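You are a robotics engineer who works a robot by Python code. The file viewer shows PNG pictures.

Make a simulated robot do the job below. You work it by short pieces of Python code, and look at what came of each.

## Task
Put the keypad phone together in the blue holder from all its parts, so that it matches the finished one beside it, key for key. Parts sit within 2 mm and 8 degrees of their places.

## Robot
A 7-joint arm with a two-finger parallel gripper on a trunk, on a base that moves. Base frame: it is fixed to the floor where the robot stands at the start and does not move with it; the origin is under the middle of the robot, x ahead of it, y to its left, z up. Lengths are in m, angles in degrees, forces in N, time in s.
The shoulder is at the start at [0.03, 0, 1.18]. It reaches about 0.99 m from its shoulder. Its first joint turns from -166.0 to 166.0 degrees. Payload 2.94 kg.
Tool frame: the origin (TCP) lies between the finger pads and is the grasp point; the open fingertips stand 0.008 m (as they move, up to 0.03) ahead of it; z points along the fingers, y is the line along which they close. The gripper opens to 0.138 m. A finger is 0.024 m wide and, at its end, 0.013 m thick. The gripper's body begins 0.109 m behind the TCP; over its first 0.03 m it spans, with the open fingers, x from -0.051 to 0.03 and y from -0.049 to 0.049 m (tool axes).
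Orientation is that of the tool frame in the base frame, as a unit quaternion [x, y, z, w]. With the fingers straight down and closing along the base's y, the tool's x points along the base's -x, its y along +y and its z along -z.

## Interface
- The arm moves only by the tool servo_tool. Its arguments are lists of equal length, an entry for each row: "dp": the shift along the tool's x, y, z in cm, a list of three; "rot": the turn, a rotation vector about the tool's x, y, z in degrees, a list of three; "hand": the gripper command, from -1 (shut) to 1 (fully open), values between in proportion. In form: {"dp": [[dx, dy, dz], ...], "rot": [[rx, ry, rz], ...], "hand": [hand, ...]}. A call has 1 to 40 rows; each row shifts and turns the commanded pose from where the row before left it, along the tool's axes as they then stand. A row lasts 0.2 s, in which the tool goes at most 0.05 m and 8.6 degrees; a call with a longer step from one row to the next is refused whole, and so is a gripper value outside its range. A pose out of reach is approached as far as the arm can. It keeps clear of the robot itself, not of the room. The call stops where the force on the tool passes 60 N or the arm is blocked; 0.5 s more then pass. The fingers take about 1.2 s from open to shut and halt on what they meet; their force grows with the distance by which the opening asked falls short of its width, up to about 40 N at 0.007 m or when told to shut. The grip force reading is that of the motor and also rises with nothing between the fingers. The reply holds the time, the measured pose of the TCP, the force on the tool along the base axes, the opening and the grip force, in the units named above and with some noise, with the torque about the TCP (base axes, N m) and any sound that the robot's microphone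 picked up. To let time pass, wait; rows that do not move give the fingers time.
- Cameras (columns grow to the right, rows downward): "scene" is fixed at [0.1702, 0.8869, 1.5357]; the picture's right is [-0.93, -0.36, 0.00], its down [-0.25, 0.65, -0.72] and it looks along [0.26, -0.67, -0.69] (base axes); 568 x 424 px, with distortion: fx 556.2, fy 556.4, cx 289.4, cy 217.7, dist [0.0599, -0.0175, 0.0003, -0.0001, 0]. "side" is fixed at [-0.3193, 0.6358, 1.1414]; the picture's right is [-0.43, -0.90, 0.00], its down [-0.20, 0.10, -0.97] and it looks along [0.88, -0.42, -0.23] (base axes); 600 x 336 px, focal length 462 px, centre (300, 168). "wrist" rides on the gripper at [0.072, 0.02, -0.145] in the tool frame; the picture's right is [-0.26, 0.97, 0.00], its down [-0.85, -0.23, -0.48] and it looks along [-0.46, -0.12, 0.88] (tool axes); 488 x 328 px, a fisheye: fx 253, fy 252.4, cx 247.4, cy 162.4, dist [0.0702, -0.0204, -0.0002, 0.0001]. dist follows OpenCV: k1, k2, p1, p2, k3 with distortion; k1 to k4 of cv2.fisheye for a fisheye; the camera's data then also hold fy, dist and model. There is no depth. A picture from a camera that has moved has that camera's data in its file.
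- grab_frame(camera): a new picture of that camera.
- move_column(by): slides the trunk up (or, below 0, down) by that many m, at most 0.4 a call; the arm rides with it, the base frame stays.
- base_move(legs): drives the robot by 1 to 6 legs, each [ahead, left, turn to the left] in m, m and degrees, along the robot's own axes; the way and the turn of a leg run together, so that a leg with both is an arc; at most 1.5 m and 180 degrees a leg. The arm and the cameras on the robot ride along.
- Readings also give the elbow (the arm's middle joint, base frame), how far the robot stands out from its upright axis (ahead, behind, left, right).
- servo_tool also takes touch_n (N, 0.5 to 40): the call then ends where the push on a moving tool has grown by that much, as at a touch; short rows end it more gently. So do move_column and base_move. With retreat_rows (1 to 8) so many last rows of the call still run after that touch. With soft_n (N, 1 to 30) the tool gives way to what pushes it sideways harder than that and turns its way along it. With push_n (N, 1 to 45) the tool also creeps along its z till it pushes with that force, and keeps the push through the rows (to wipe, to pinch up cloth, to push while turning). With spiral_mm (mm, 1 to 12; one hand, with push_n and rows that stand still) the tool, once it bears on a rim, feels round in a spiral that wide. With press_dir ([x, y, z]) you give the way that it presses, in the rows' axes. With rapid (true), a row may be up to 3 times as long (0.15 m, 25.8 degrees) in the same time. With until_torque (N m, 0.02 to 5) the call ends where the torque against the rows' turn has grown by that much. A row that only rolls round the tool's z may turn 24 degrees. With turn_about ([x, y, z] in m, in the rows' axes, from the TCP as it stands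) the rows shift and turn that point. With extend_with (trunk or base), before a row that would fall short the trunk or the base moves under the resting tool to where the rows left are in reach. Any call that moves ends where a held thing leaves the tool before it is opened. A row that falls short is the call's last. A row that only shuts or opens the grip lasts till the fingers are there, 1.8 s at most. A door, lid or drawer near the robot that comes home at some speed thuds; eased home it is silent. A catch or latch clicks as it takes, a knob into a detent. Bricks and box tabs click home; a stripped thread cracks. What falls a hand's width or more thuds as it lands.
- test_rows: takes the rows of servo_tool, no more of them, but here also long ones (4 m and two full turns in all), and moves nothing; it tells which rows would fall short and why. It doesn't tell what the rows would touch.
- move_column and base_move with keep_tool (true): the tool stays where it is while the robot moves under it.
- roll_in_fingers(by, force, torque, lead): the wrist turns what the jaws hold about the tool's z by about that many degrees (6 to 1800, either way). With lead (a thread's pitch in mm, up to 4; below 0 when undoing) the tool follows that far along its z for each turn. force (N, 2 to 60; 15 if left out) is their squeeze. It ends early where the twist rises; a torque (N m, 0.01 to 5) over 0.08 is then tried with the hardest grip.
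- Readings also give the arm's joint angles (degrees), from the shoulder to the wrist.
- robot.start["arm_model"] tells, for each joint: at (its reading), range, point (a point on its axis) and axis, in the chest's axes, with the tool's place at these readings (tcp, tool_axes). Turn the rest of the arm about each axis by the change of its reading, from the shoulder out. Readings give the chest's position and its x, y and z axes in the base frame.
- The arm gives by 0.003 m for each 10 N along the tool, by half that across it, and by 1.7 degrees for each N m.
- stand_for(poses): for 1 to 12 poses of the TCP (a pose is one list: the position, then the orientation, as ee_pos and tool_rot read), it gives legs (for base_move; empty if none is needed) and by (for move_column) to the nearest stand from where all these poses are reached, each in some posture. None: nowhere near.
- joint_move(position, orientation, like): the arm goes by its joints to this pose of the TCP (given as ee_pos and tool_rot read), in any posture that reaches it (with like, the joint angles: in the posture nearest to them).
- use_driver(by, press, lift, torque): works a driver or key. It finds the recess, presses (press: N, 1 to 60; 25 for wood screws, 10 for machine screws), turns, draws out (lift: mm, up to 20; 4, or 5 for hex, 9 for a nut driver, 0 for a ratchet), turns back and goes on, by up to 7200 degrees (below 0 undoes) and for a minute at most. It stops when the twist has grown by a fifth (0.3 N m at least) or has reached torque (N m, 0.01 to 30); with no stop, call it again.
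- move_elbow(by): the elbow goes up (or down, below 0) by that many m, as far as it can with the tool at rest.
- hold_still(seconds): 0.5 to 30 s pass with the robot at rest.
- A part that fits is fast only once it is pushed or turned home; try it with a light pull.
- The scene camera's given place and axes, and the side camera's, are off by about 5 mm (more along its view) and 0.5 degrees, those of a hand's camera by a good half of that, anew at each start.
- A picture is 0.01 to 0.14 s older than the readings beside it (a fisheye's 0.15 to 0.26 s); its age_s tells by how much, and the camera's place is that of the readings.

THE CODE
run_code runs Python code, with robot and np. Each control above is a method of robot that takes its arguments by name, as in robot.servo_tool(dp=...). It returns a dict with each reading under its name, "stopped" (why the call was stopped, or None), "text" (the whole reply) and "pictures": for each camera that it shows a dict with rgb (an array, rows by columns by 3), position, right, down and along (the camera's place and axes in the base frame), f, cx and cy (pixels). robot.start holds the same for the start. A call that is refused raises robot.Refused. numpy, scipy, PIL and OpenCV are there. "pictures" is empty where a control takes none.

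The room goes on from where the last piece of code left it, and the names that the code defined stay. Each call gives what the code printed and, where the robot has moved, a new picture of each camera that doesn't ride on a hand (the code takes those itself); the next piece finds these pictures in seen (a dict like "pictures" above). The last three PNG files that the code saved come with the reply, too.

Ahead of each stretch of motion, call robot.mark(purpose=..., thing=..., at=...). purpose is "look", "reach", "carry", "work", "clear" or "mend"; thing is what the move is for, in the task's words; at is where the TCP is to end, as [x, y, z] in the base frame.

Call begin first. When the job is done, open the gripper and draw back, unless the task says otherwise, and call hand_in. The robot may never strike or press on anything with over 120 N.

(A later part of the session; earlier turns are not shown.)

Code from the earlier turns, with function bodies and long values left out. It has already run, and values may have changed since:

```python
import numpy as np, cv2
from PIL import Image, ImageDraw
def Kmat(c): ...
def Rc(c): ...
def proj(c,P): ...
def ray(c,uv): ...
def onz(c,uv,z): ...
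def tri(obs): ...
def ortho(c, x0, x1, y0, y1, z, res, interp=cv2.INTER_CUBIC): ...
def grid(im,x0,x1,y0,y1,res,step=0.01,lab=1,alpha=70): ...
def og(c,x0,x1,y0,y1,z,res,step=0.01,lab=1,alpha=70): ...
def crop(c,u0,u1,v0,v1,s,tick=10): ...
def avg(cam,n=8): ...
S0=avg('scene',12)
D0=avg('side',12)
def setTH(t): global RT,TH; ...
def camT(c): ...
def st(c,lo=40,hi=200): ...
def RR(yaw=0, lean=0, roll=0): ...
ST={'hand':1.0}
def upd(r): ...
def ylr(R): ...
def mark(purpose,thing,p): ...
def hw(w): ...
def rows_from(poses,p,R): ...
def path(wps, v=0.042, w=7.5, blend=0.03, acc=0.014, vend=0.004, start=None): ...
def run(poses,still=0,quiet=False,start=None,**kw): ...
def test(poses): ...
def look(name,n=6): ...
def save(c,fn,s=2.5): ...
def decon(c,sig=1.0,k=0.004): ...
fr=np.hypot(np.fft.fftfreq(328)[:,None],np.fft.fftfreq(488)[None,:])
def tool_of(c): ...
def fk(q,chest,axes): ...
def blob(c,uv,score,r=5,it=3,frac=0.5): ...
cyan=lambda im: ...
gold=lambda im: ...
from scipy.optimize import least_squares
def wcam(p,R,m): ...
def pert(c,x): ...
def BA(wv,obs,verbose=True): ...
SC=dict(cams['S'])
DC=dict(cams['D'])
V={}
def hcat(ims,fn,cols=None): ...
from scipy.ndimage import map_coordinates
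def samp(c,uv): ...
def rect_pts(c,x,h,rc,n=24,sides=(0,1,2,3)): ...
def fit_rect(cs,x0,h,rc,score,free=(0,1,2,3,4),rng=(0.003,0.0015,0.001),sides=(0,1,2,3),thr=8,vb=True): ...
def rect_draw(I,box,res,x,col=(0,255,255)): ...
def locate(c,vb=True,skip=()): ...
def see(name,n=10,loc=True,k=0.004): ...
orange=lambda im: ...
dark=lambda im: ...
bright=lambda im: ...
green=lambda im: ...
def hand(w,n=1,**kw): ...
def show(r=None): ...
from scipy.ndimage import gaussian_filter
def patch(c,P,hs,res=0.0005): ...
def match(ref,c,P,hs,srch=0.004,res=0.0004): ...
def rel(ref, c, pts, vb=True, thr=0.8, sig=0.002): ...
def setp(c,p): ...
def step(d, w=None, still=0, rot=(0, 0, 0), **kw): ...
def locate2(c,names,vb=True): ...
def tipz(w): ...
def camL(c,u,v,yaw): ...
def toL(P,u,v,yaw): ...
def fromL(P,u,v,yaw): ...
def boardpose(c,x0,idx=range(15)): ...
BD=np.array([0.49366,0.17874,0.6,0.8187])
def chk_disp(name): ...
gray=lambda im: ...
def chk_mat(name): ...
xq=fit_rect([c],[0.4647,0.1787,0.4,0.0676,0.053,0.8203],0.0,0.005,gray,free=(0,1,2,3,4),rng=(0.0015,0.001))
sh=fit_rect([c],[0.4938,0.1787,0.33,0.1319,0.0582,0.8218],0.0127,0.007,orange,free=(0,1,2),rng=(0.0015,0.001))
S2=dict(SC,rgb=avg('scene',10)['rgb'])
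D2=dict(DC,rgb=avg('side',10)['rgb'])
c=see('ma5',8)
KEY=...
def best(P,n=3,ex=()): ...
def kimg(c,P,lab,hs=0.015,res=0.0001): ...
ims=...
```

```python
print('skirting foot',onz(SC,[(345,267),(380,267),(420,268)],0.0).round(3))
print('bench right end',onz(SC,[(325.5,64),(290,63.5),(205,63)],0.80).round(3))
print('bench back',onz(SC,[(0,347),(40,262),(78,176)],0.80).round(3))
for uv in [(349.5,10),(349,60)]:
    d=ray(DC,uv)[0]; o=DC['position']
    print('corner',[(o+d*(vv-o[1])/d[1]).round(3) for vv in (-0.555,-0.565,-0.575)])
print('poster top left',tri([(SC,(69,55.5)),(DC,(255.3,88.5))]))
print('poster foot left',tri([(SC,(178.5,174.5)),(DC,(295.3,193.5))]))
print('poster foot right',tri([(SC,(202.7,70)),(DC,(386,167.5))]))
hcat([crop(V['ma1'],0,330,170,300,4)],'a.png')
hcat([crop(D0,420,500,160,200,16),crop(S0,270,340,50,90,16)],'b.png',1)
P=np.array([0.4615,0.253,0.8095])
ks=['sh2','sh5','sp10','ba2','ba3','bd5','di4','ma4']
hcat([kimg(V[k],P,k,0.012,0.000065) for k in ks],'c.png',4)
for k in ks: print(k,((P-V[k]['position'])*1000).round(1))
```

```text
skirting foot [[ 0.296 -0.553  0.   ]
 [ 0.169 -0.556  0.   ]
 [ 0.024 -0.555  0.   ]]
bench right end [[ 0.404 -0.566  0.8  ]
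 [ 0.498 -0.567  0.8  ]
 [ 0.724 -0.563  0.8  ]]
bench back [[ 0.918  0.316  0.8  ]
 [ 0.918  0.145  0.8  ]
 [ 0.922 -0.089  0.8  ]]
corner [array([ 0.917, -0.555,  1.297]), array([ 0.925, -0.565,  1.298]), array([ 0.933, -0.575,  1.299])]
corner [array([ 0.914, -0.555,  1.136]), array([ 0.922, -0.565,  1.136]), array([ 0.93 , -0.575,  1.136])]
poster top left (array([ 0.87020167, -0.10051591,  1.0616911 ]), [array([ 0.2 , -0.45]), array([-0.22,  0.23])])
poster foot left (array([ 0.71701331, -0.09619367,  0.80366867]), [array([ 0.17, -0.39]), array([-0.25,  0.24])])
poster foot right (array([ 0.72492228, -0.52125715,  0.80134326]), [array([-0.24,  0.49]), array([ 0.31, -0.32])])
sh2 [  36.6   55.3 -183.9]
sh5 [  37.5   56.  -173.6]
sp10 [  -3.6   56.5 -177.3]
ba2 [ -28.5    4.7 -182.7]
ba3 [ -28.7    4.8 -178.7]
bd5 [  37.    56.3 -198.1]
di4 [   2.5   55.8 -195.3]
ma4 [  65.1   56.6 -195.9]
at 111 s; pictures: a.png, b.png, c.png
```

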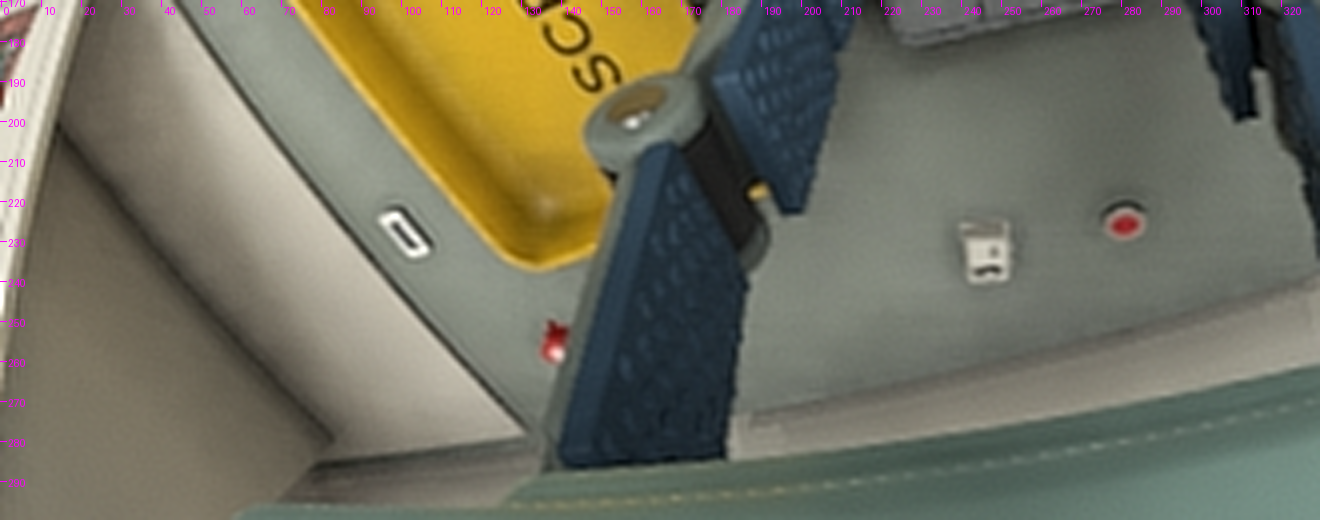

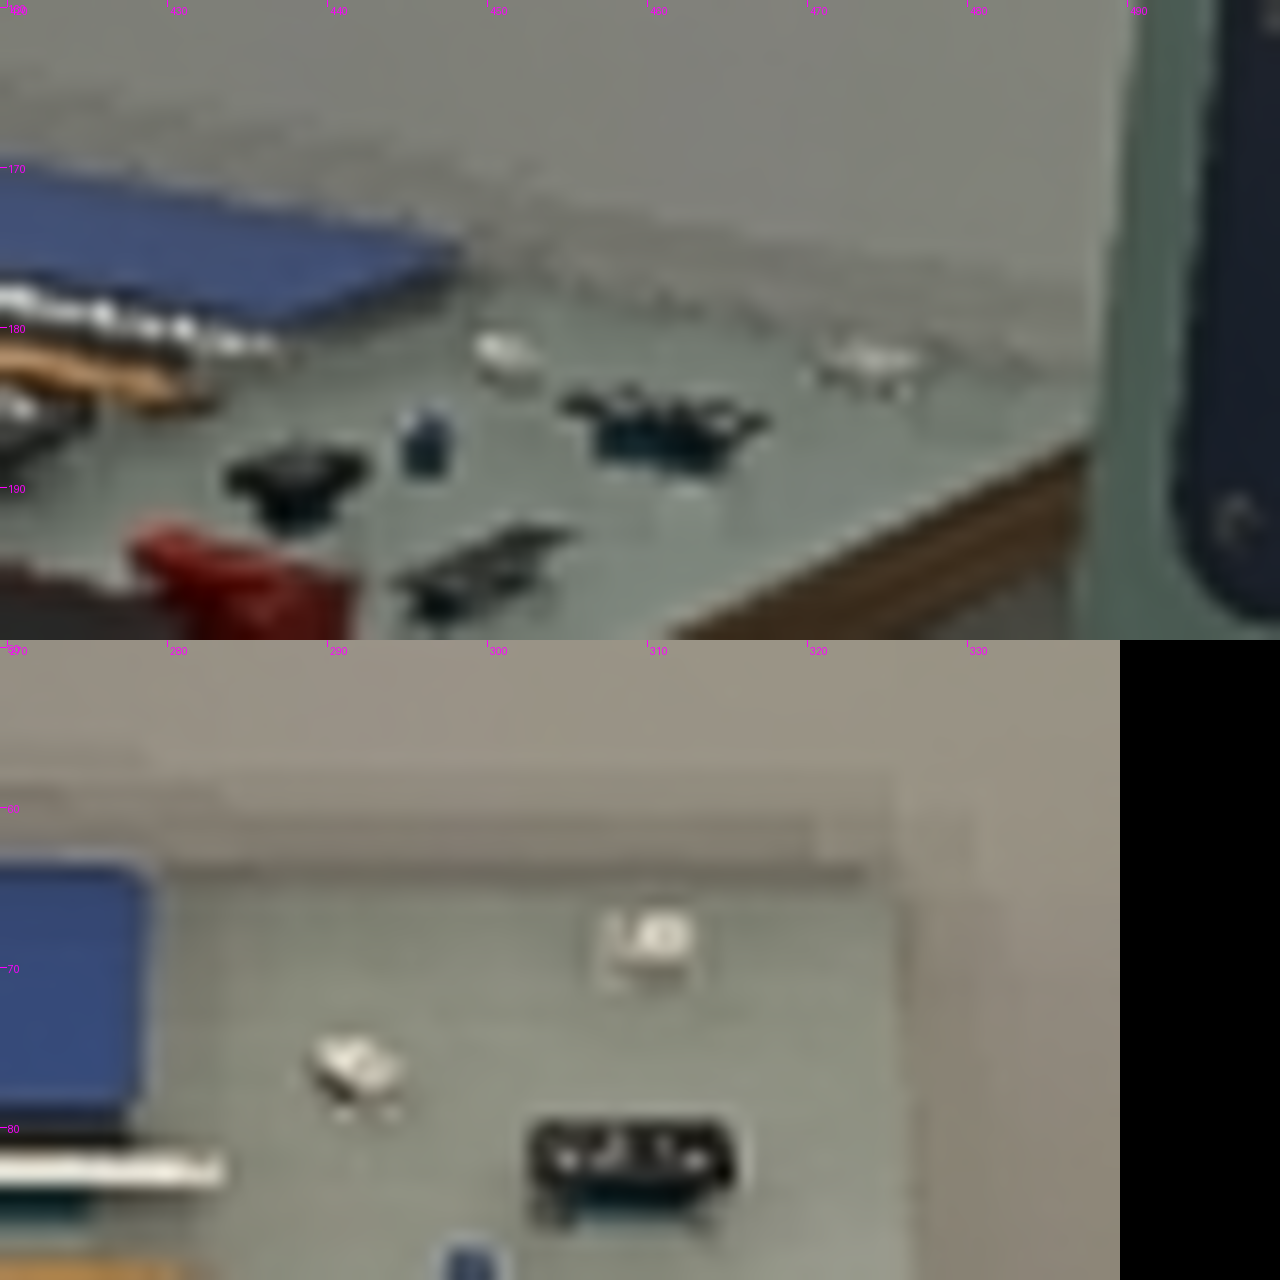

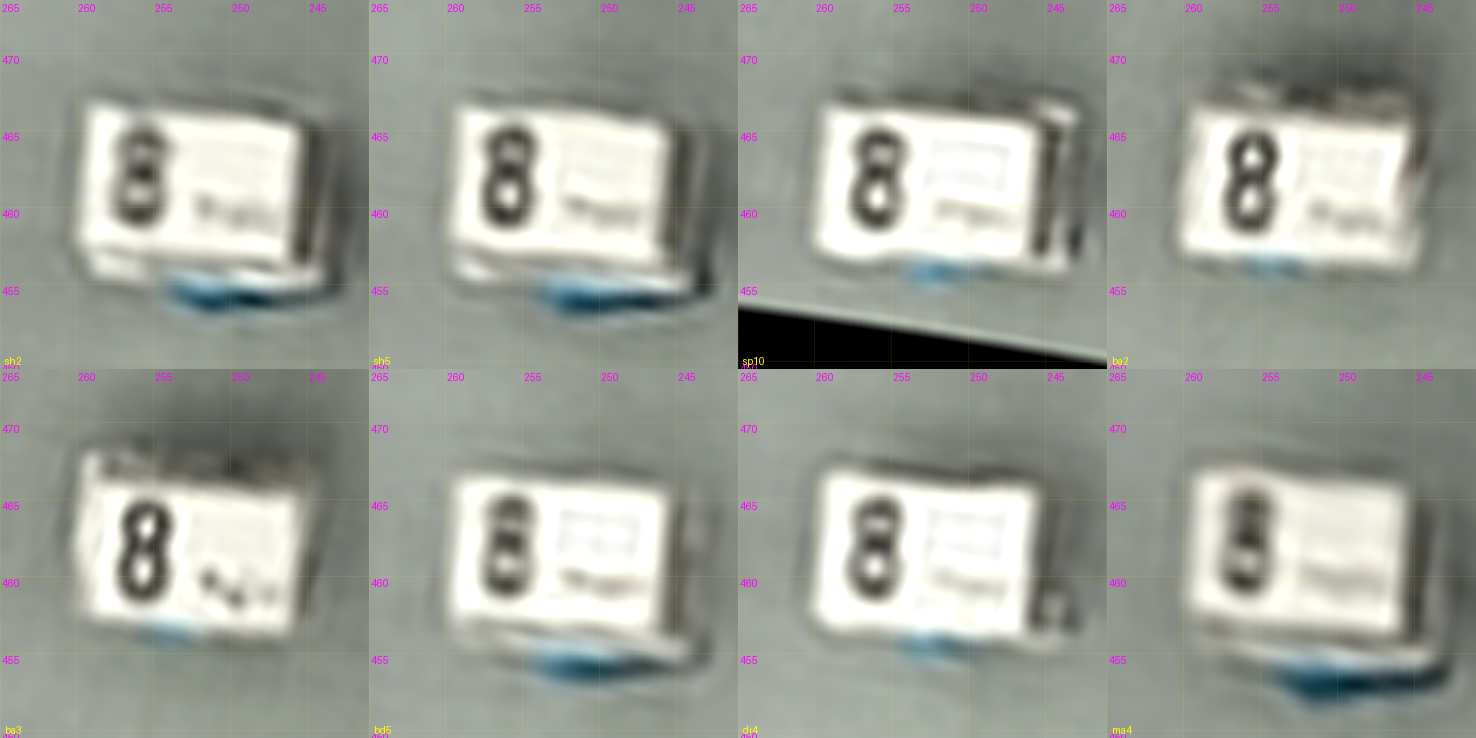

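```python
NAMES=[['CALL','MENU','END'],['1','2','3'],['4','5','6'],['7','8','9'],['*','0','#']]
RC={n:(i,j) for i,r in enumerate(NAMES) for j,n in enumerate(r)}
mx=lambda im: im.max(-1)
c=V['ph0']
# height of key tops: match legends between two views
for z in (0.815,0.8165,0.818,0.8195):
    ds=[match(V['ph0'],V['ba0'],(uu,vv,z),(0.005,0.004),0.002,0.0002) for uu,vv in [(0.878,0.238),(0.878,0.25),(0.878,0.2625),(0.878,0.275),(0.8615,0.2625),(0.8615,0.275),(0.845,0.275)]]
    print(z,np.median([d[0] for d in ds if d],0)*1000)
for z in (0.8165,):
    cs=[]
    for n,(i,j) in RC.items():
        if i==0: continue
        x=fit_rect([c],[0.879-0.0169*j,0.2385+0.0124*(i-1),-91,0.0095,0.014,z],0.0,0.0015,bright,rng=(0.0012,0.0006,0.0005),vb=False)
        cs.append((i,j,*x)); print(n,(x*[1e3,1e3,1,1e3,1e3,1e3]).round(2))
cs=np.array(cs); A=np.c_[np.ones(len(cs)),cs[:,0]-2,cs[:,1]-1]; co=np.linalg.lstsq(A,cs[:,2:4],rcond=None)[0]; print(co*1000,(A@co-cs[:,2:4]).std(0)*1000)
```

```text
0.815 [ 0.48184448 -0.03377517  0.        ]
0.8165 [0.37492492 0.35309351 0.        ]
0.818 [0.31578082 0.70346684 0.        ]
0.8195 [0.24153639 1.08130195 0.        ]
1 [879.32 238.13 -89.86   9.32  13.84 816.5 ]
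2 [862.65 238.19 -89.29   9.34  13.73 816.5 ]
3 [845.61 237.83 -91.01  10.38  13.79 816.5 ]
4 [880.01 250.17 -90.44   9.14  15.07 816.5 ]
5 [862.66 250.31 -91.22   9.21  13.72 816.5 ]
6 [846.03 250.32 -87.77  10.4   13.6  816.5 ]
7 [879.51 263.27 -90.7    7.29  13.75 816.5 ]
8 [862.81 262.19 -91.67   9.87  13.63 816.5 ]
9 [845.18 262.6  -91.32  10.33  14.   816.5 ]
* [879.63 275.71 -88.77   9.5   13.69 816.5 ]
0 [862.09 274.43 -91.66   9.42  11.81 816.5 ]
# [844.37 274.67 -90.97   9.43  13.6  816.5 ]
[[ 8.62583267e+02  2.50331830e+02]
 [-1.89334424e-01  1.23079443e+01]
 [-1.71587824e+01 -2.34514141e-01]] [0.35908891 0.31521362]
at 111 s; pictures: none, as the robot has not moved
```

```python
from scipy.optimize import minimize
def cell(c,P,yaw,z,hs=(0.0075,0.0095),res=0.0001,key='rgb'):
    cc=camL(c,P[0],P[1],yaw); cc['rgb']=c[key]
    xs=hs[0]-(np.arange(int(round(2*hs[0]/res)))+.5)*res; ys=hs[1]-(np.arange(int(round(2*hs[1]/res)))+.5)*res
    X,Y=np.meshgrid(xs,ys,indexing='ij'); uv=proj(cc,np.c_[X.ravel(),Y.ravel(),np.full(X.size,z)]).astype(np.float32)
    return cv2.remap(np.asarray(cc['rgb'],np.float32),uv[:,0].reshape(X.shape),uv[:,1].reshape(X.shape),cv2.INTER_CUBIC)
c=V['ph0']; C0=np.array([0.8635,0.2500]); ZF=0.815
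def cells(x,c=c,C=C0,res=0.0002): return [cell(c,fromL([-(i-2)*x[1]*1e-3,-(j-1)*x[2]*1e-3,0],C[0],C[1],x[0]),x[0],ZF,res=res) for i in range(1,5) for j in range(3)]
def cost(x):
    m=np.mean([a.mean(-1) for a in cells(x)],0); return -(np.diff(m,axis=0)**2).sum()-(np.diff(m,axis=1)**2).sum()
s=minimize(cost,[-90.9,12.5,17.0],method='Nelder-Mead',options=dict(initial_simplex=np.array([-90.9,12.5,17.0])+np.r_[np.zeros((1,3)),np.diag([.5,.1,.1])],xatol=.005)); print(s.x); GF=s.x
m=np.mean(cells(GF,res=0.00002),0)
grid(np.clip(m,0,255).astype(np.uint8),-0.0075,0.0075,-0.0095,0.0095,0.00002,0.001,1,40).save('a.png')
```

```text
[-90.74439604  12.50172372  16.84963461]
at 111 s; pictures: a.png
```

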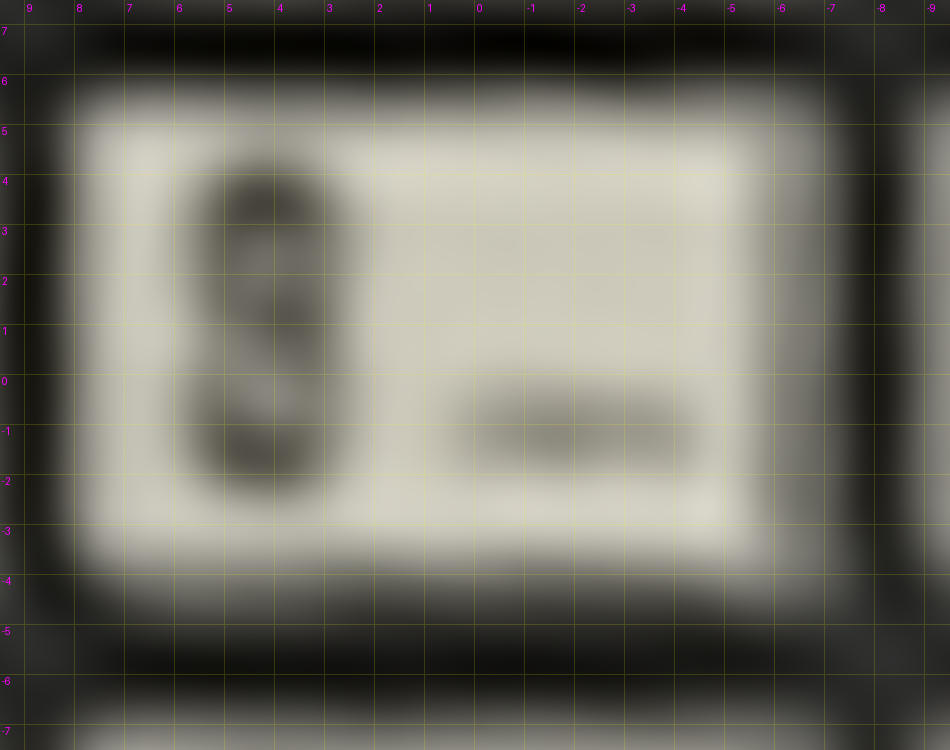

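```python
CF=fromL([0.00082,0.0011,0],C0[0],C0[1],GF[0]); SCL=1.0085
RES=0.0002
TM={}
for n,(i,j) in RC.items():
    P=fromL([-(i-2)*GF[1]*1e-3,-(j-1)*GF[2]*1e-3,0],CF[0],CF[1],GF[0])
    TM[n]=cell(V['ph0'],P,GF[0],ZF,hs=(0.007/SCL,0.009/SCL),res=RES/SCL)
ksrc=r'''
def keygray(im,n):
    if n=='CALL': return im[...,1]-0.25*im[...,0]
    return im.mean(-1)
def tfull(n,bg):
    t=TM[n]; H,W=t.shape[:2]; y=(np.arange(H)+.5-H/2)*RES; x=(np.arange(W)+.5-W/2)*RES
    inn=(np.abs(y)[:,None]<0.0040)&(np.abs(x)[None]<0.0062); edge=inn&~((np.abs(y)[:,None]<0.0034)&(np.abs(x)[None]<0.0056))
    base=np.median(t[edge],0); o=np.where(inn[...,None],t,base)
    m=gaussian_filter(((np.abs(y)[:,None]<0.0048)&(np.abs(x)[None]<0.007)).astype(float),1.8)[...,None]
    return o*m+(1-m)*np.array(bg)
def ncc(a,b):
    a=a-a.mean((0,1)); b=b-b.mean((0,1)); return float((a*b).sum()/np.sqrt((a*a).sum()*(b*b).sum()+1e-9))
def inner(t): return t[15:-15,14:-14]
def keyfit(c,n,P,yaw,z,mode='full',fixyaw=False):
    T=tfull(n,(105,108,100)) if mode=='full' else inner(TM[n])
    def f(x):
        im=cell(c,(P[0]+x[0]*1e-3,P[1]+x[1]*1e-3),yaw+(0 if fixyaw else x[2]*5),z,hs=(0.007,0.009),res=RES)
        return -ncc(im if mode=='full' else inner(im),T)
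    k=2 if fixyaw else 3
    s=minimize(f,np.zeros(k),method='Nelder-Mead',options=dict(initial_simplex=np.r_[np.zeros((1,k)),np.eye(k)*.5],xatol=.01,fatol=1e-5))
    return np.array([P[0]+s.x[0]*1e-3,P[1]+s.x[1]*1e-3,z]),yaw+(0 if fixyaw else s.x[2]*5),-s.fun
def keyfind(c,P,z,names=None,srch=0.005,top=4,yaws=None):
    out=[]; ims={y:cell(c,P,y,z,hs=(0.007+srch,0.009+srch),res=RES).astype(np.float32) for y in (yaws if yaws is not None else range(-180,180,8))}
    for n in names or RC:
        T=tfull(n,(105,108,100)).astype(np.float32); b=None
        for y,im in ims.items():
            m=cv2.matchTemplate(im,T,cv2.TM_CCOEFF_NORMED); i,j=np.unravel_index(m.argmax(),m.shape)
            if b is None or m[i,j]>b[0]: b=(m[i,j],y,fromL([srch-i*RES,srch-j*RES,0],P[0],P[1],y))
        Q,y,s=keyfit(c,n,b[2],b[1],z); Q2,y2,s2=keyfit(c,n,Q,y,z,'inner',True)
        out.append((s+s2,n,Q,y,s,s2,Q2))
    out.sort(key=lambda o:-o[0])
    for o in out[:top]: print('   ',o[1],(o[2]*1000).round(2),'yaw %.1f'%o[3],'ncc %.3f %.3f'%(o[4],o[5]),'inner d',((o[6]-o[2])*1000).round(2)[:2])
    return out
def kdraw(c,P,yaw,lab='',hs=0.014,res=0.00006,extra=None):
    I=kimg(c,P,lab,hs,res); return rect_draw(I,(P[0]-hs,P[0]+hs,P[1]-hs,P[1]+hs),res,[P[0],P[1],yaw,0.0096,0.014])
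'''
open('keys.py','w').write(ksrc); exec(ksrc)
ZK=0.8051; ZP=0.8101
ims=[]
for n,k,z in [('8','ma5',ZP),('6','ma5',ZP),('2','ma5',ZP),('0','sh5',ZK),('CALL','di5',ZK),('CALL','v2',ZK),('1','ma5',ZK),('7','bd1',ZK),('MENU','bd1',ZK),('C','bd1',ZK),('*','ba0',ZK),('A','ma1',ZK)]:
    print(n,k); o=keyfind(V[k],KEY[n],z,srch=0.007,top=2)[0]; ims.append(kdraw(V[k],o[2],o[3],n+'='+o[1],0.012,0.00007))
hcat(ims,'a.png',4)
```

```text
8 ma5
    8 [461.44 252.71 810.1 ] yaw -6.3 ncc 0.904 0.969 inner d [ 0.1  -0.09]
    6 [461.43 252.75 810.1 ] yaw -5.8 ncc 0.889 0.917 inner d [ 0.06 -0.06]
6 ma5
    6 [457.84 284.36 810.1 ] yaw 3.8 ncc 0.924 0.967 inner d [0.07 0.02]
    8 [457.86 284.31 810.1 ] yaw 3.4 ncc 0.907 0.927 inner d [ 0.09 -0.02]
2 ma5
    2 [426.81 281.35 810.1 ] yaw -4.6 ncc 0.907 0.964 inner d [ 0.13 -0.06]
    3 [426.64 281.45 810.1 ] yaw -3.3 ncc 0.878 0.851 inner d [0.03 0.04]
0 sh5
    0 [472.51 323.66 805.1 ] yaw 6.8 ncc 0.864 0.963 inner d [0.08 0.09]
    8 [472.45 323.64 805.1 ] yaw 6.3 ncc 0.850 0.943 inner d [0.01 0.07]
CALL di5
    CALL [565.16 296.4  805.1 ] yaw 5.3 ncc 0.738 0.967 inner d [0.14 0.31]
    MENU [564.87 296.37 805.1 ] yaw 1.3 ncc 0.666 0.795 inner d [0.17 0.33]
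CALL v2
    CALL [566.54 297.68 805.1 ] yaw 4.0 ncc 0.845 0.960 inner d [-0.2   0.06]
    MENU [566.87 298.16 805.1 ] yaw -178.0 ncc 0.782 0.782 inner d [-0.18  0.08]
1 ma5
    1 [442.78  64.49 805.1 ] yaw -19.3 ncc 0.917 0.926 inner d [-0.02 -0.09]
    4 [442.79  64.52 805.1 ] yaw -18.6 ncc 0.832 0.805 inner d [-0.04 -0.05]
7 bd1
    7 [558.78  79.03 805.1 ] yaw -4.5 ncc 0.890 0.960 inner d [ 0.08 -0.13]
    2 [558.9   79.19 805.1 ] yaw -6.1 ncc 0.842 0.842 inner d [ 0.17 -0.12]
MENU bd1
    MENU [543.66  42.92 805.1 ] yaw 169.4 ncc 0.892 0.978 inner d [-0.02  0.12]
    CALL [543.57  43.2  805.1 ] yaw 170.3 ncc 0.746 0.843 inner d [0.22 1.43]
C bd1
    8 [634.12  44.09 805.1 ] yaw 116.7 ncc 0.911 0.891 inner d [ 0.22 -0.14]
    9 [633.99  44.05 805.1 ] yaw 116.7 ncc 0.917 0.879 inner d [ 0.11 -0.15]
* ba0
    * [817.18 309.75 805.1 ] yaw 171.4 ncc 0.927 0.920 inner d [ 0.32 -0.23]
    1 [817.05 309.71 805.1 ] yaw 171.3 ncc 0.884 0.667 inner d [ 0.33 -0.24]
A ma1
    8 [876.77  70.07 805.1 ] yaw -107.6 ncc 0.913 0.881 inner d [ 0.04 -0.17]
    5 [876.81  70.01 805.1 ] yaw -107.8 ncc 0.907 0.876 inner d [ 0.09 -0.18]
at 111 s; pictures: a.png
```

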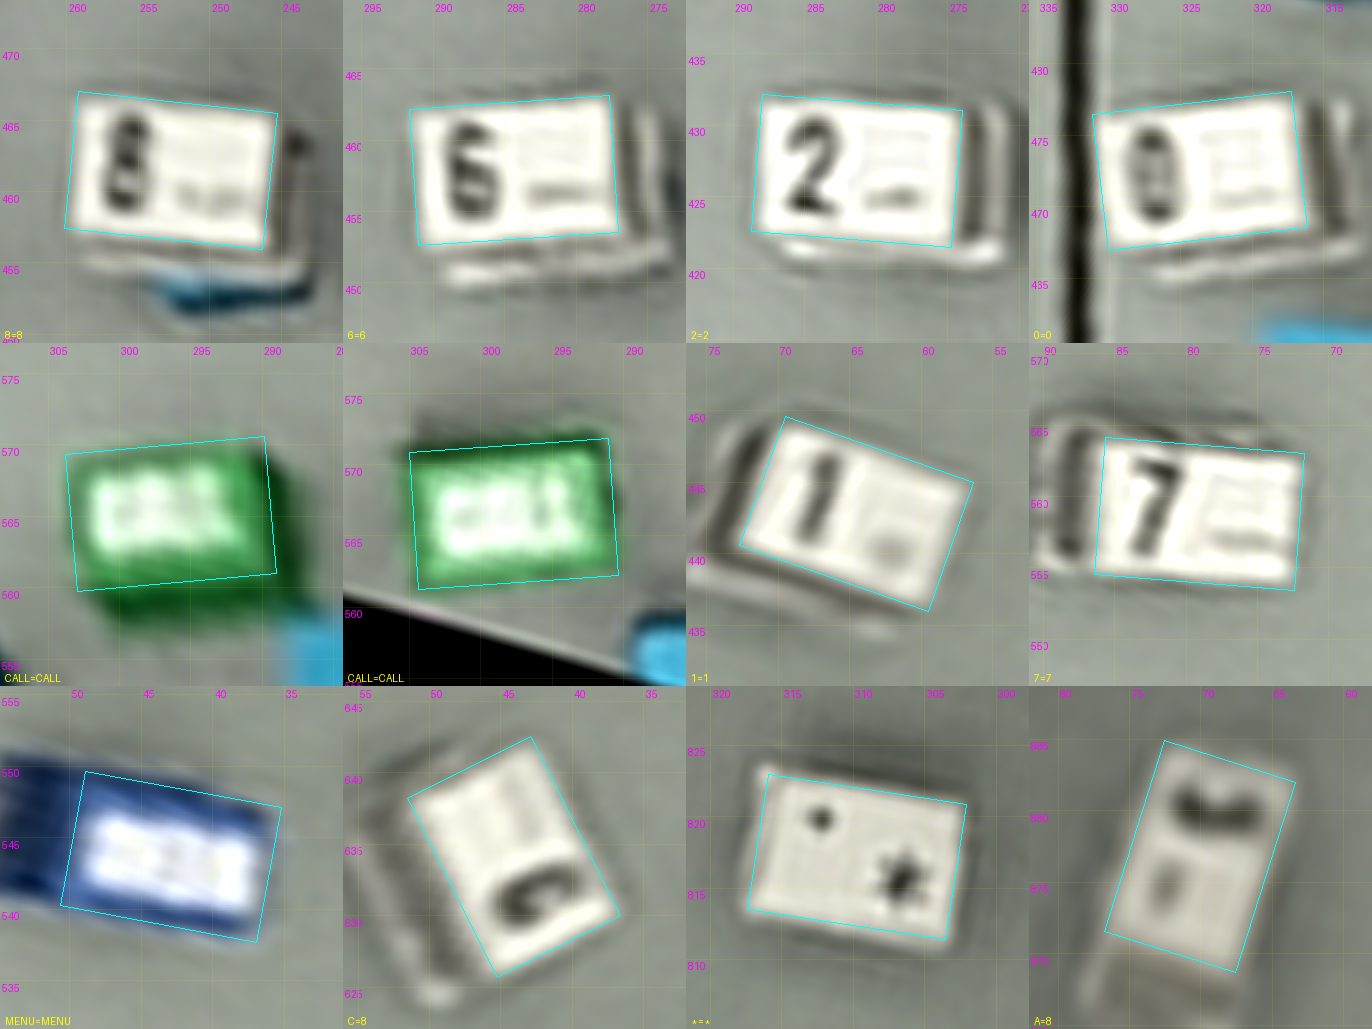

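```python
import matplotlib; matplotlib.use('Agg'); import matplotlib.pyplot as plt
S3=dict(SC,rgb=avg('scene',30)['rgb'])
def prof(c,fr,us,vs,z):
    U,Vv=np.meshgrid(us,vs,indexing='ij'); uv=proj(camL(c,*fr),np.c_[U.ravel(),Vv.ravel(),np.full(U.size,z)])
    im=c['rgb']; return np.stack([map_coordinates(im[...,k],[uv[:,1],uv[:,0]],order=3) for k in range(3)],-1).reshape(U.shape+(3,))
fr=(0.494,0.1787,0.35); us=np.arange(-0.072,0.072,0.0001)
fig,ax=plt.subplots(4,1,figsize=(16,11))
for a,(nm,c,z,vs) in zip(ax,[('scene',S3,0.821,np.arange(-0.019,0.019,0.0005)),('ma4',V['ma4'],0.821,np.arange(-0.019,0.019,0.0005)),('ma5',V['ma5'],0.821,np.arange(-0.005,0.005,0.0005)),('bd5',V['bd5'],0.8187,np.arange(-0.002,0.002,0.0005))]):
    p=prof(c,fr,us,vs,z).mean(1); a.plot(us*1000,p[:,0],'r',us*1000,p[:,1],'g',us*1000,p[:,2],'b'); a.set_title(nm); a.set_xticks(np.arange(-72,73,4)); a.grid(); a.set_xlim(-72,72)
plt.tight_layout(); plt.savefig('a.png',dpi=95)
xcv=fit_rect([V['bd0'],V['ba2'],V['v2'],V['di0'],SC],[0.66,0.098,0,0.132,0.058,0.8105],0.0,0.007,dark,free=range(6))
hcat([og(camL(V[k],*xcv[:3]),-0.07,0.07,-0.034,0.034,xcv[5],0.00013,0.005,2,25) for k in ('bd0','ba2','v2')],'b.png')
```

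```text
Traceback (most recent call last):
  File "code63", line 2, in <module>
    import matplotlib; matplotlib.use('Agg'); import matplotlib.pyplot as plt
    ^^^^^^^^^^^^^^^^^
ModuleNotFoundError: No module named 'matplotlib'
at 111 s; pictures: none, as the robot has not moved
```

```python
S3=dict(SC,rgb=avg('scene',30)['rgb'])
def prof(c,fr,us,vs,z):
    U,Vv=np.meshgrid(us,vs,indexing='ij'); uv=proj(camL(c,*fr),np.c_[U.ravel(),Vv.ravel(),np.full(U.size,z)])
    im=c['rgb']; return np.stack([map_coordinates(im[...,k],[uv[:,1],uv[:,0]],order=3) for k in range(3)],-1).reshape(U.shape+(3,))
def plot(x,Y,title,W=1500,H=260,st=4):
    I=Image.new('RGB',(W,H),(255,255,255)); d=ImageDraw.Draw(I); X=(x-x[0])/(x[-1]-x[0])*(W-1)
    for t in np.arange(np.ceil(x[0]/st)*st,x[-1],st):
        a=(t-x[0])/(x[-1]-x[0])*(W-1); d.line([(a,0),(a,H)],fill=(220,220,220)); d.text((a+1,H-12),'%g'%t,fill=(0,0,0))
    for k,col in enumerate([(255,0,0),(0,160,0),(0,0,255)]): d.line(list(zip(X,H-15-Y[:,k]*(H-20)/260)),fill=col)
    d.text((5,2),title,fill=(0,0,0)); return I
fr=(0.494,0.1787,0.35); us=np.arange(-0.072,0.072,0.0001)
hcat([plot(us*1000,prof(c,fr,us,vs,z).mean(1),nm) for (nm,c,z,vs) in [('scene',S3,0.821,np.arange(-0.019,0.019,0.0005)),('ma4',V['ma4'],0.821,np.arange(-0.019,0.019,0.0005)),('ma5',V['ma5'],0.821,np.arange(-0.005,0.005,0.0005)),('bd5',V['bd5'],0.8187,np.arange(-0.002,0.002,0.0005))]],'a.png',1)
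xcv=fit_rect([V['bd0'],V['ba2'],V['v2'],V['di0'],SC],[0.66,0.098,0,0.132,0.058,0.8105],0.0,0.007,dark,free=range(6))
hcat([og(camL(V[k],*xcv[:3]),-0.07,0.07,-0.034,0.034,xcv[5],0.00013,0.005,2,25) for k in ('bd0','ba2','v2')],'b.png')
```

```text
rect u 663.44 v 93.83 yaw 0.80 L 133.59 W 56.24 z 801.68 [[(2, 0.27), (5, -0.08), (22, -0.11), (0, None)], [(2, 0.31), (5, 0.2), (18, 0.15), (0, None)], [(19, 0.31), (6, -0.25), (23, 0.02), (0, None)], [(11, -0.04), (4, 0.04), (0, None), (0, None)], [(22, -0.32), (1, 0.21), (22, 0.03), (0, None)]]
at 111 s; pictures: a.png, b.png
```

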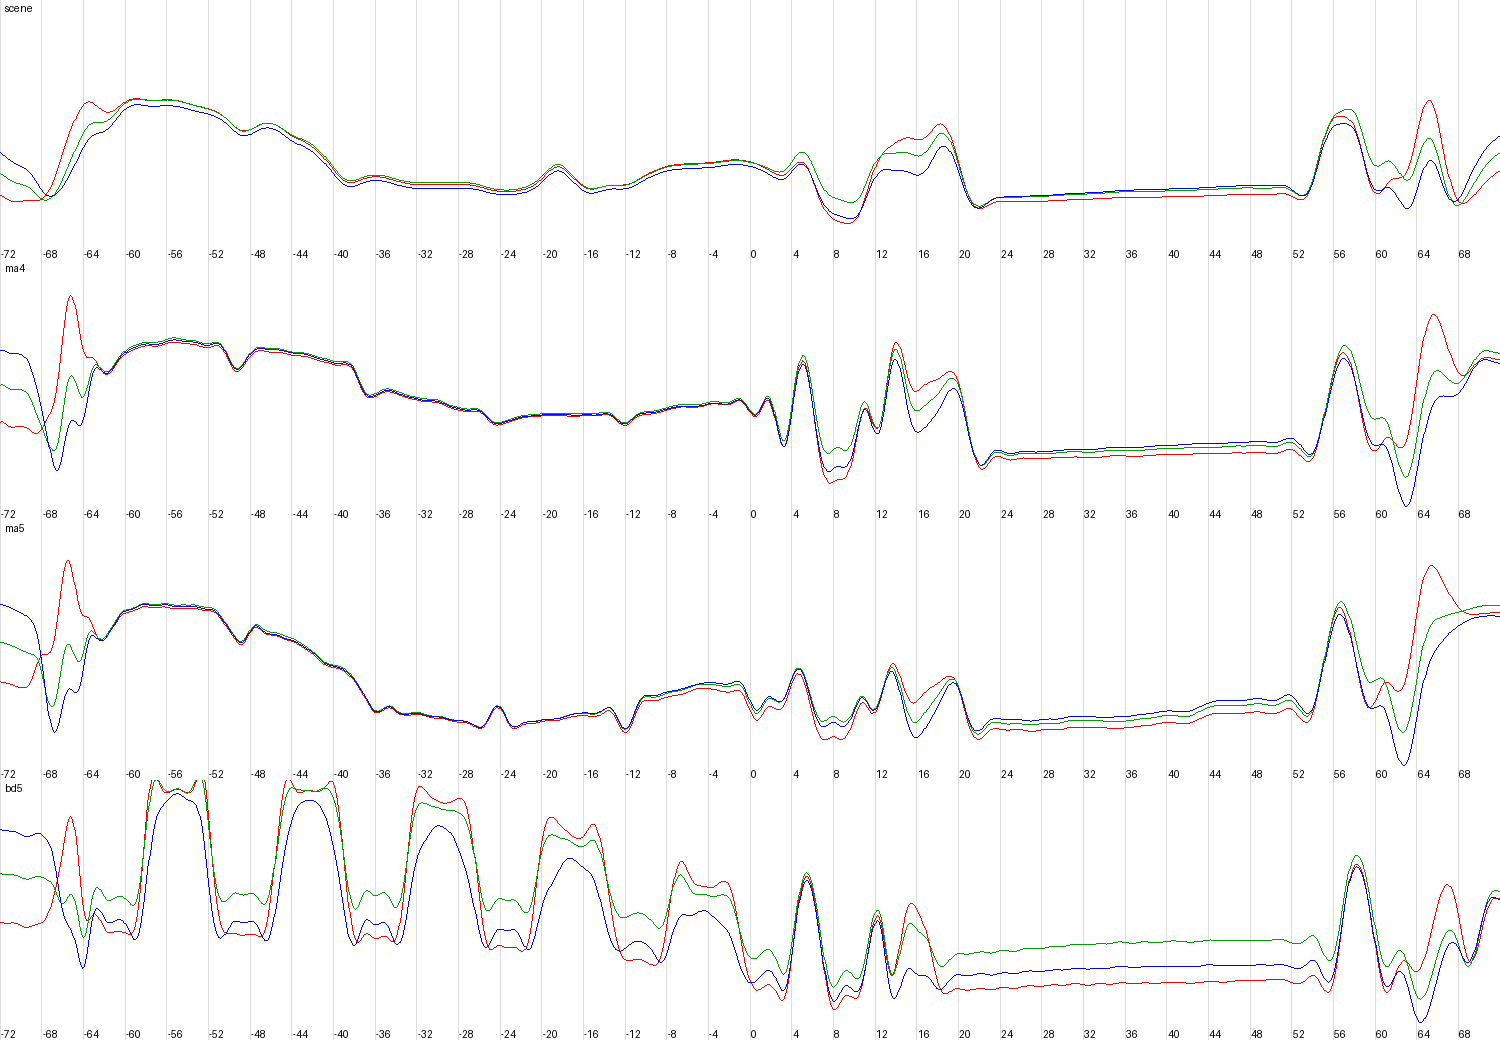

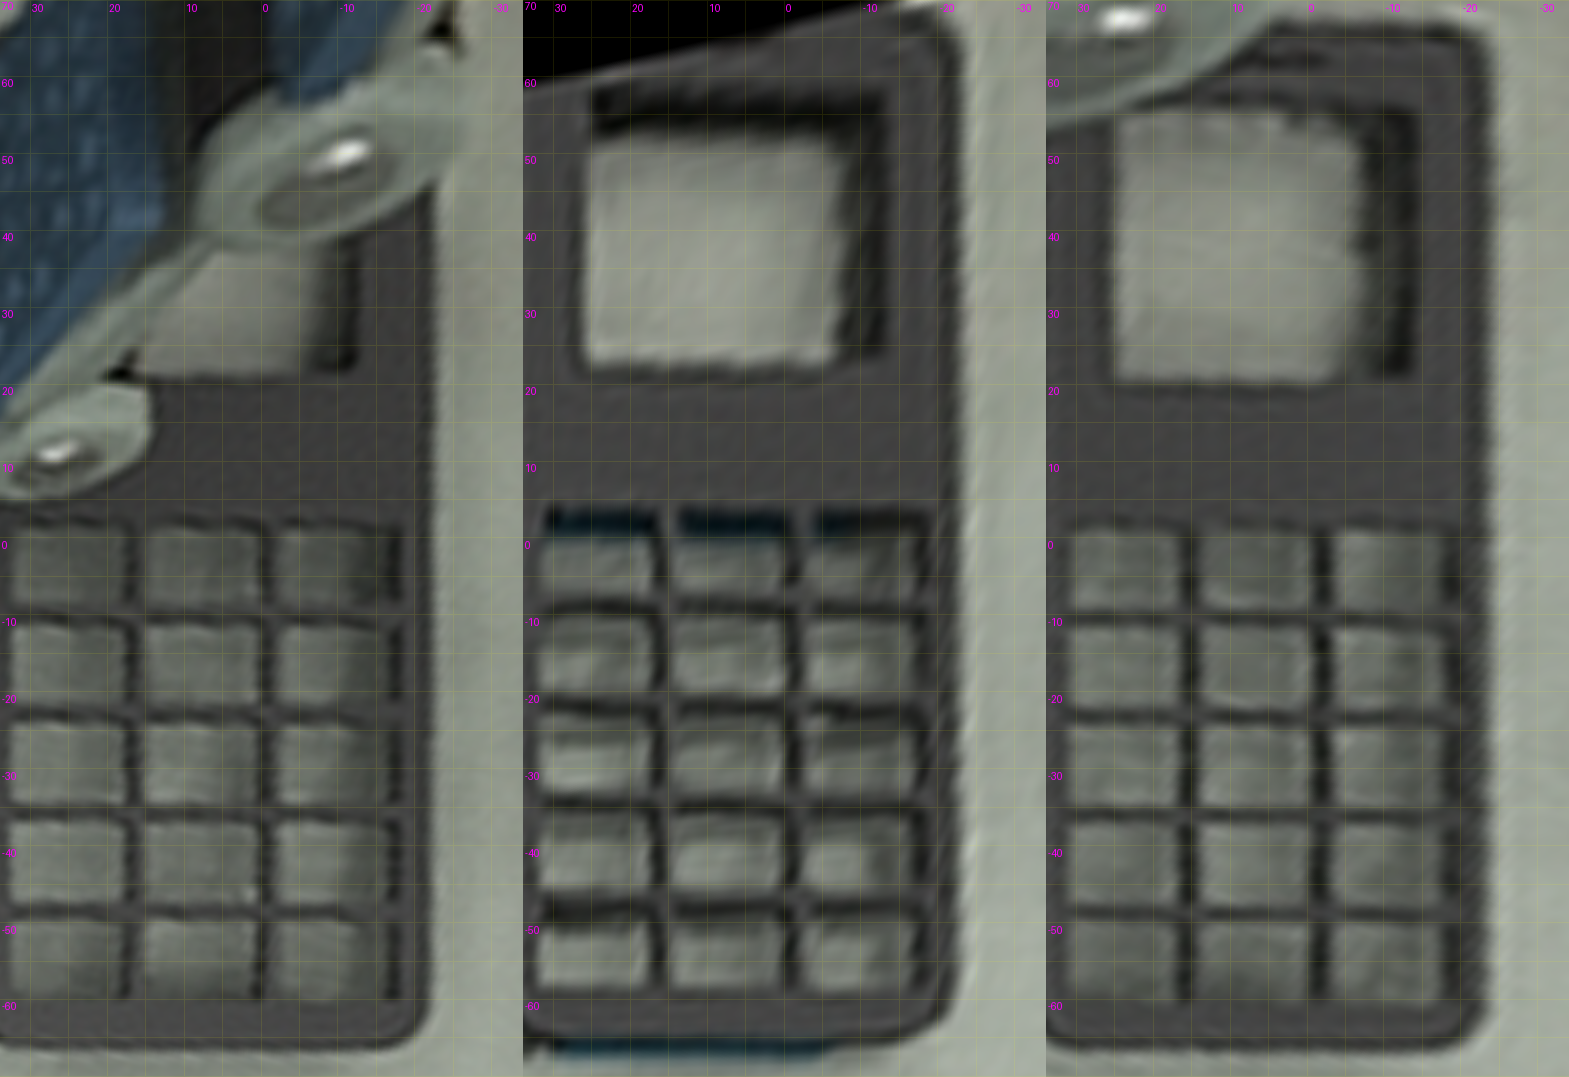

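```python
lsrc=r'''
def linefit(c,fr,segs,z,score,rng=0.0012,thr=3,vb=True,name='',wid=0.0012):
    # segs: (u,v,axis of normal 0/1,half length)
    x=np.array(fr,float)
    for it in range(2):
        t=np.arange(-rng-wid,rng+wid+1e-9,0.00005); k=int(round(wid/0.00005)); A=[];b=[];ax_=[]
        cc=camL(c,*x); H,W=c['rgb'].shape[:2]
        for u,v,ax,hl in segs:
            s=np.arange(-hl,hl+1e-9,0.0004); T,S=np.meshgrid(t,s,indexing='ij')
            P=np.stack([u+(T if ax==0 else S),v+(S if ax==0 else T),np.full(T.shape,z)],-1); uv=proj(cc,P.reshape(-1,3))
            if (uv<2).any() or (uv>np.array([W-3,H-3])).any(): continue
            im=samp(c,uv.reshape(T.shape+(2,))); r=score(im)
            if r is None: continue
            pr=r.mean(1); g=pr[k:-k]-0.5*(pr[:-2*k]+pr[2*k:]); i=g.argmax()
            if i in(0,len(g)-1) or g[i]<thr: continue
            if min(pr[k+i]-pr[i],pr[k+i]-pr[i+2*k])<0.25*g[i]: continue
            d=t[k+i]; A.append([1,0,-v] if ax==0 else [0,1,u]); b.append(d); ax_.append(ax)
        A=np.array(A).reshape(-1,3);b=np.array(b);ax_=np.array(ax_)
        s=least_squares(lambda y:np.r_[(A@y-b)*1000,y*[60,60,15]],np.zeros(3),loss='cauchy',f_scale=0.15,x_scale=[.001,.001,.01])
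        q=fromL([s.x[0],s.x[1],0],*x); x=np.array([q[0],q[1],x[2]+np.degrees(s.x[2])])
    r=np.abs(A@s.x-b)*1000
    if vb: print(name,(x*[1e3,1e3,1]).round(2),'n',[(int((ax_==a).sum()),round(float(np.median(r[ax_==a])),2) if (ax_==a).any() else None) for a in (0,1)])
    return x
def sc_rim(im):
    if (im[...,0]-im[...,2]).mean(1).max()<35: return None
    return im[...,0]-0.5*im[...,2]
def sc_mat(im):
    m=im.mean((0,1))
    if abs(m[2]-m[0]-2)>6 or abs(m[1]-m[2])>5 or im.mean(-1).max()-im.mean(-1).min()>90: return None
    return -im.mean(-1)
RIM=[(s*0.0651,v,0,0.004) for s in(1,-1) for v in np.arange(-0.018,0.0181,0.009)]+[(u,s*0.0282,1,0.004) for s in(1,-1) for u in np.arange(-0.054,0.0541,0.009)]
PU,PV=0.01258,0.0170
MAT=[((i-2.5)*PU,(j-1)*PV,0,0.006) for i in range(6) for j in range(3)]+[((i-2)*PU,s*PV/2,1,0.0045) for i in range(5) for s in(1,-1)]
def rimfit(c,vb=True): return linefit(c,(0.4938,0.1787,0.35),RIM,0.8218,sc_rim,thr=10,vb=vb,name='rim',rng=0.0015)
def matfit(c,fr,vb=True): return linefit(c,fr,MAT,0.8205,sc_mat,vb=vb,name='mat')
'''
open('lines.py','w').write(lsrc); exec(lsrc)
for k in ('sh5','ba2','ba4','bd5','bd6','di4','ma4','ma5'):
    print(k,end=' '); f=rimfit(V[k])
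    if k in('bd5','di4'):
        bp=boardpose(V[k],[BD[0],BD[1],BD[2],0,0,BD[3]],range(12)); print('    board in rim',toL(bp[:3],*f)*1000)
    if k.startswith('ma'):
        m=matfit(V[k],(*fromL([-0.030,0,0],*f)[:2],f[2])); print('    mat in rim',toL([m[0],m[1],0],*f)*1000,m[2]-f[2])
f=rimfit(S3); m=matfit(S3,(*fromL([-0.030,0,0],*f)[:2],f[2])); print(toL([m[0],m[1],0],*f)*1000)
xcv=fit_rect([V['bd0'],V['ba2'],V['v2'],V['di0'],SC],[0.6625,0.103,0.8,0.132,0.058,0.806],0.0,0.007,dark,free=range(6),rng=(0.004,0.002,0.001))
```

```text
sh5 rim [4.9376e+02 1.7879e+02 3.4000e-01] n [(9, 0.08), (17, 0.2)]
ba2 rim [4.9369e+02 1.7935e+02 3.7000e-01] n [(7, 0.16), (22, 0.15)]
ba4 rim [4.9364e+02 1.7941e+02 4.4000e-01] n [(10, 0.4), (19, 0.1)]
bd5 rim [4.9357e+02 1.7898e+02 3.5000e-01] n [(10, 0.18), (25, 0.12)]
board [493.7  178.71 817.7 ] ypr [ 0.62  1.26 -0.55] res 0.04
    board in rim [ 1.21788893e-01 -2.67436155e-01  8.17702095e+02]
bd6 rim [4.9369e+02 1.7898e+02 3.3000e-01] n [(9, 0.14), (11, 0.22)]
di4 rim [4.9341e+02 1.7880e+02 3.5000e-01] n [(6, 0.23), (19, 0.49)]
board [493.8  178.88 818.54] ypr [ 0.66 -0.57 -0.52] res 0.03
    board in rim [3.90862841e-01 7.30073030e-02 8.18538757e+02]
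ma4 rim [493.64 178.83   0.56] n [(10, 0.12), (25, 0.09)]
mat [4.6362e+02 1.7808e+02 2.9000e-01] n [(13, 0.17), (10, 0.07)]
    mat in rim [-30.02893386  -0.45877214   0.        ] -0.27048306852281795
ma5 rim [4.9333e+02 1.7894e+02 4.9000e-01] n [(9, 0.09), (8, 0.05)]
mat [464.01 178.55   0.65] n [(6, 0.51), (3, 0.01)]
    mat in rim [-29.32584266  -0.14246432   0.        ] 0.1629478625896093
rim [ 4.9397e+02  1.8055e+02 -1.4000e-01] n [(6, 0.22), (11, 0.33)]
mat [ 4.6397e+02  1.8062e+02 -1.4000e-01] n [(0, None), (0, None)]
[-3.0000000e+01  5.7883219e-15  0.0000000e+00]
rect u 662.79 v 102.71 yaw 0.51 L 132.76 W 59.65 z 803.92 [[(1, 0.04), (16, -0.14), (24, -0.11), (21, -0.12)], [(0, None), (22, 0.13), (7, 0.48), (24, -0.2)], [(14, -0.0), (22, -0.21), (24, -0.04), (23, 0.28)], [(11, 0.45), (14, -0.07), (0, None), (21, -0.09)], [(24, -0.04), (17, 0.22), (24, 0.26), (14, 0.33)]]
at 111 s; pictures: none, as the robot has not moved
```

```python
def Kt_for(yaw,lean,e,ov,w):
    R=RR(yaw,lean); f=np.array([np.cos(np.radians(yaw)),np.sin(np.radians(yaw)),0])
    return np.array([0.012 if lean>=0 else -0.012,0,tipz(w)])+R.T@(e*f+[0,0,ov])
J={}
def job(n,P,kyaw,dyaw=0,lean=0,e=0.0045,ov=0.0033):
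    w=0.014 if round(dyaw)%180==0 else 0.0096
    J.clear(); J.update(n=n,P=np.array(P,float),kyaw=kyaw,dyaw=dyaw,lean=lean,e=e,ov=ov,w=w,Kt=Kt_for(kyaw+dyaw,lean,e,ov,w),thing='key '+n)
def gpose():
    R=RR(J['kyaw']+J['dyaw'],J['lean']); return J['P']-R@J['Kt'],R
def hover_key(via=(),h=0.009,up=0.022,wo=0.006,nfr=12,loc=True,dry=False):
    g,R=gpose(); p=ST['p'].copy()
    wps=[(p+[0,0,up],None,None)]+list(via)+[(g+[0,0,h+0.022],R,hw(J['w']+wo)),(g+[0,0,h],)]
    ps=path(wps,blend=0.02); t=test(ps)
    if dry or 'every row' not in t: print(len(ps),t); return None
    mark('reach',J['thing'],g)
    run(ps,still=3); c=see(J['n']+'_h',nfr,loc=loc); J['chain']=g+[0,0,h]; print('chain',(J['chain']*1000).round(1)); return c
job('CALL',(0.5660,0.2971,ZK),4.7,e=0.004)
c=hover_key(up=0.018)
o=keyfind(c,J['P'],ZK,top=3)[0]
hcat([kdraw(c,o[2],o[3],o[1],0.025,0.00007)],'b.png'); save(c,'a.png')
```

```text
t 113.5 ee [574.4 297.7 841.4] ylr [4.56 0.05 0.22] F [-0.1 -0.4 -0.2] T [0.03 0.02 0.02] w 20.0 gf 0.0 []
locate n 9 tool [575.64 297.79 840.52] -ee [ 1.21  0.06 -0.88] ylr [4.37 0.06 0.16] medres 0.06
chain [574.  297.8 840.9]
    CALL [565.57 297.65 805.1 ] yaw 5.1 ncc 0.878 0.973 inner d [ 0.05 -0.03]
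    MENU [565.39 297.69 805.1 ] yaw 2.4 ncc 0.778 0.778 inner d [ 0. -0.]
    END [566.   298.43 805.1 ] yaw -170.0 ncc 0.657 0.822 inner d [-0.08  0.09]
at 114 s; pictures: scene, side, b.png, a.png
```

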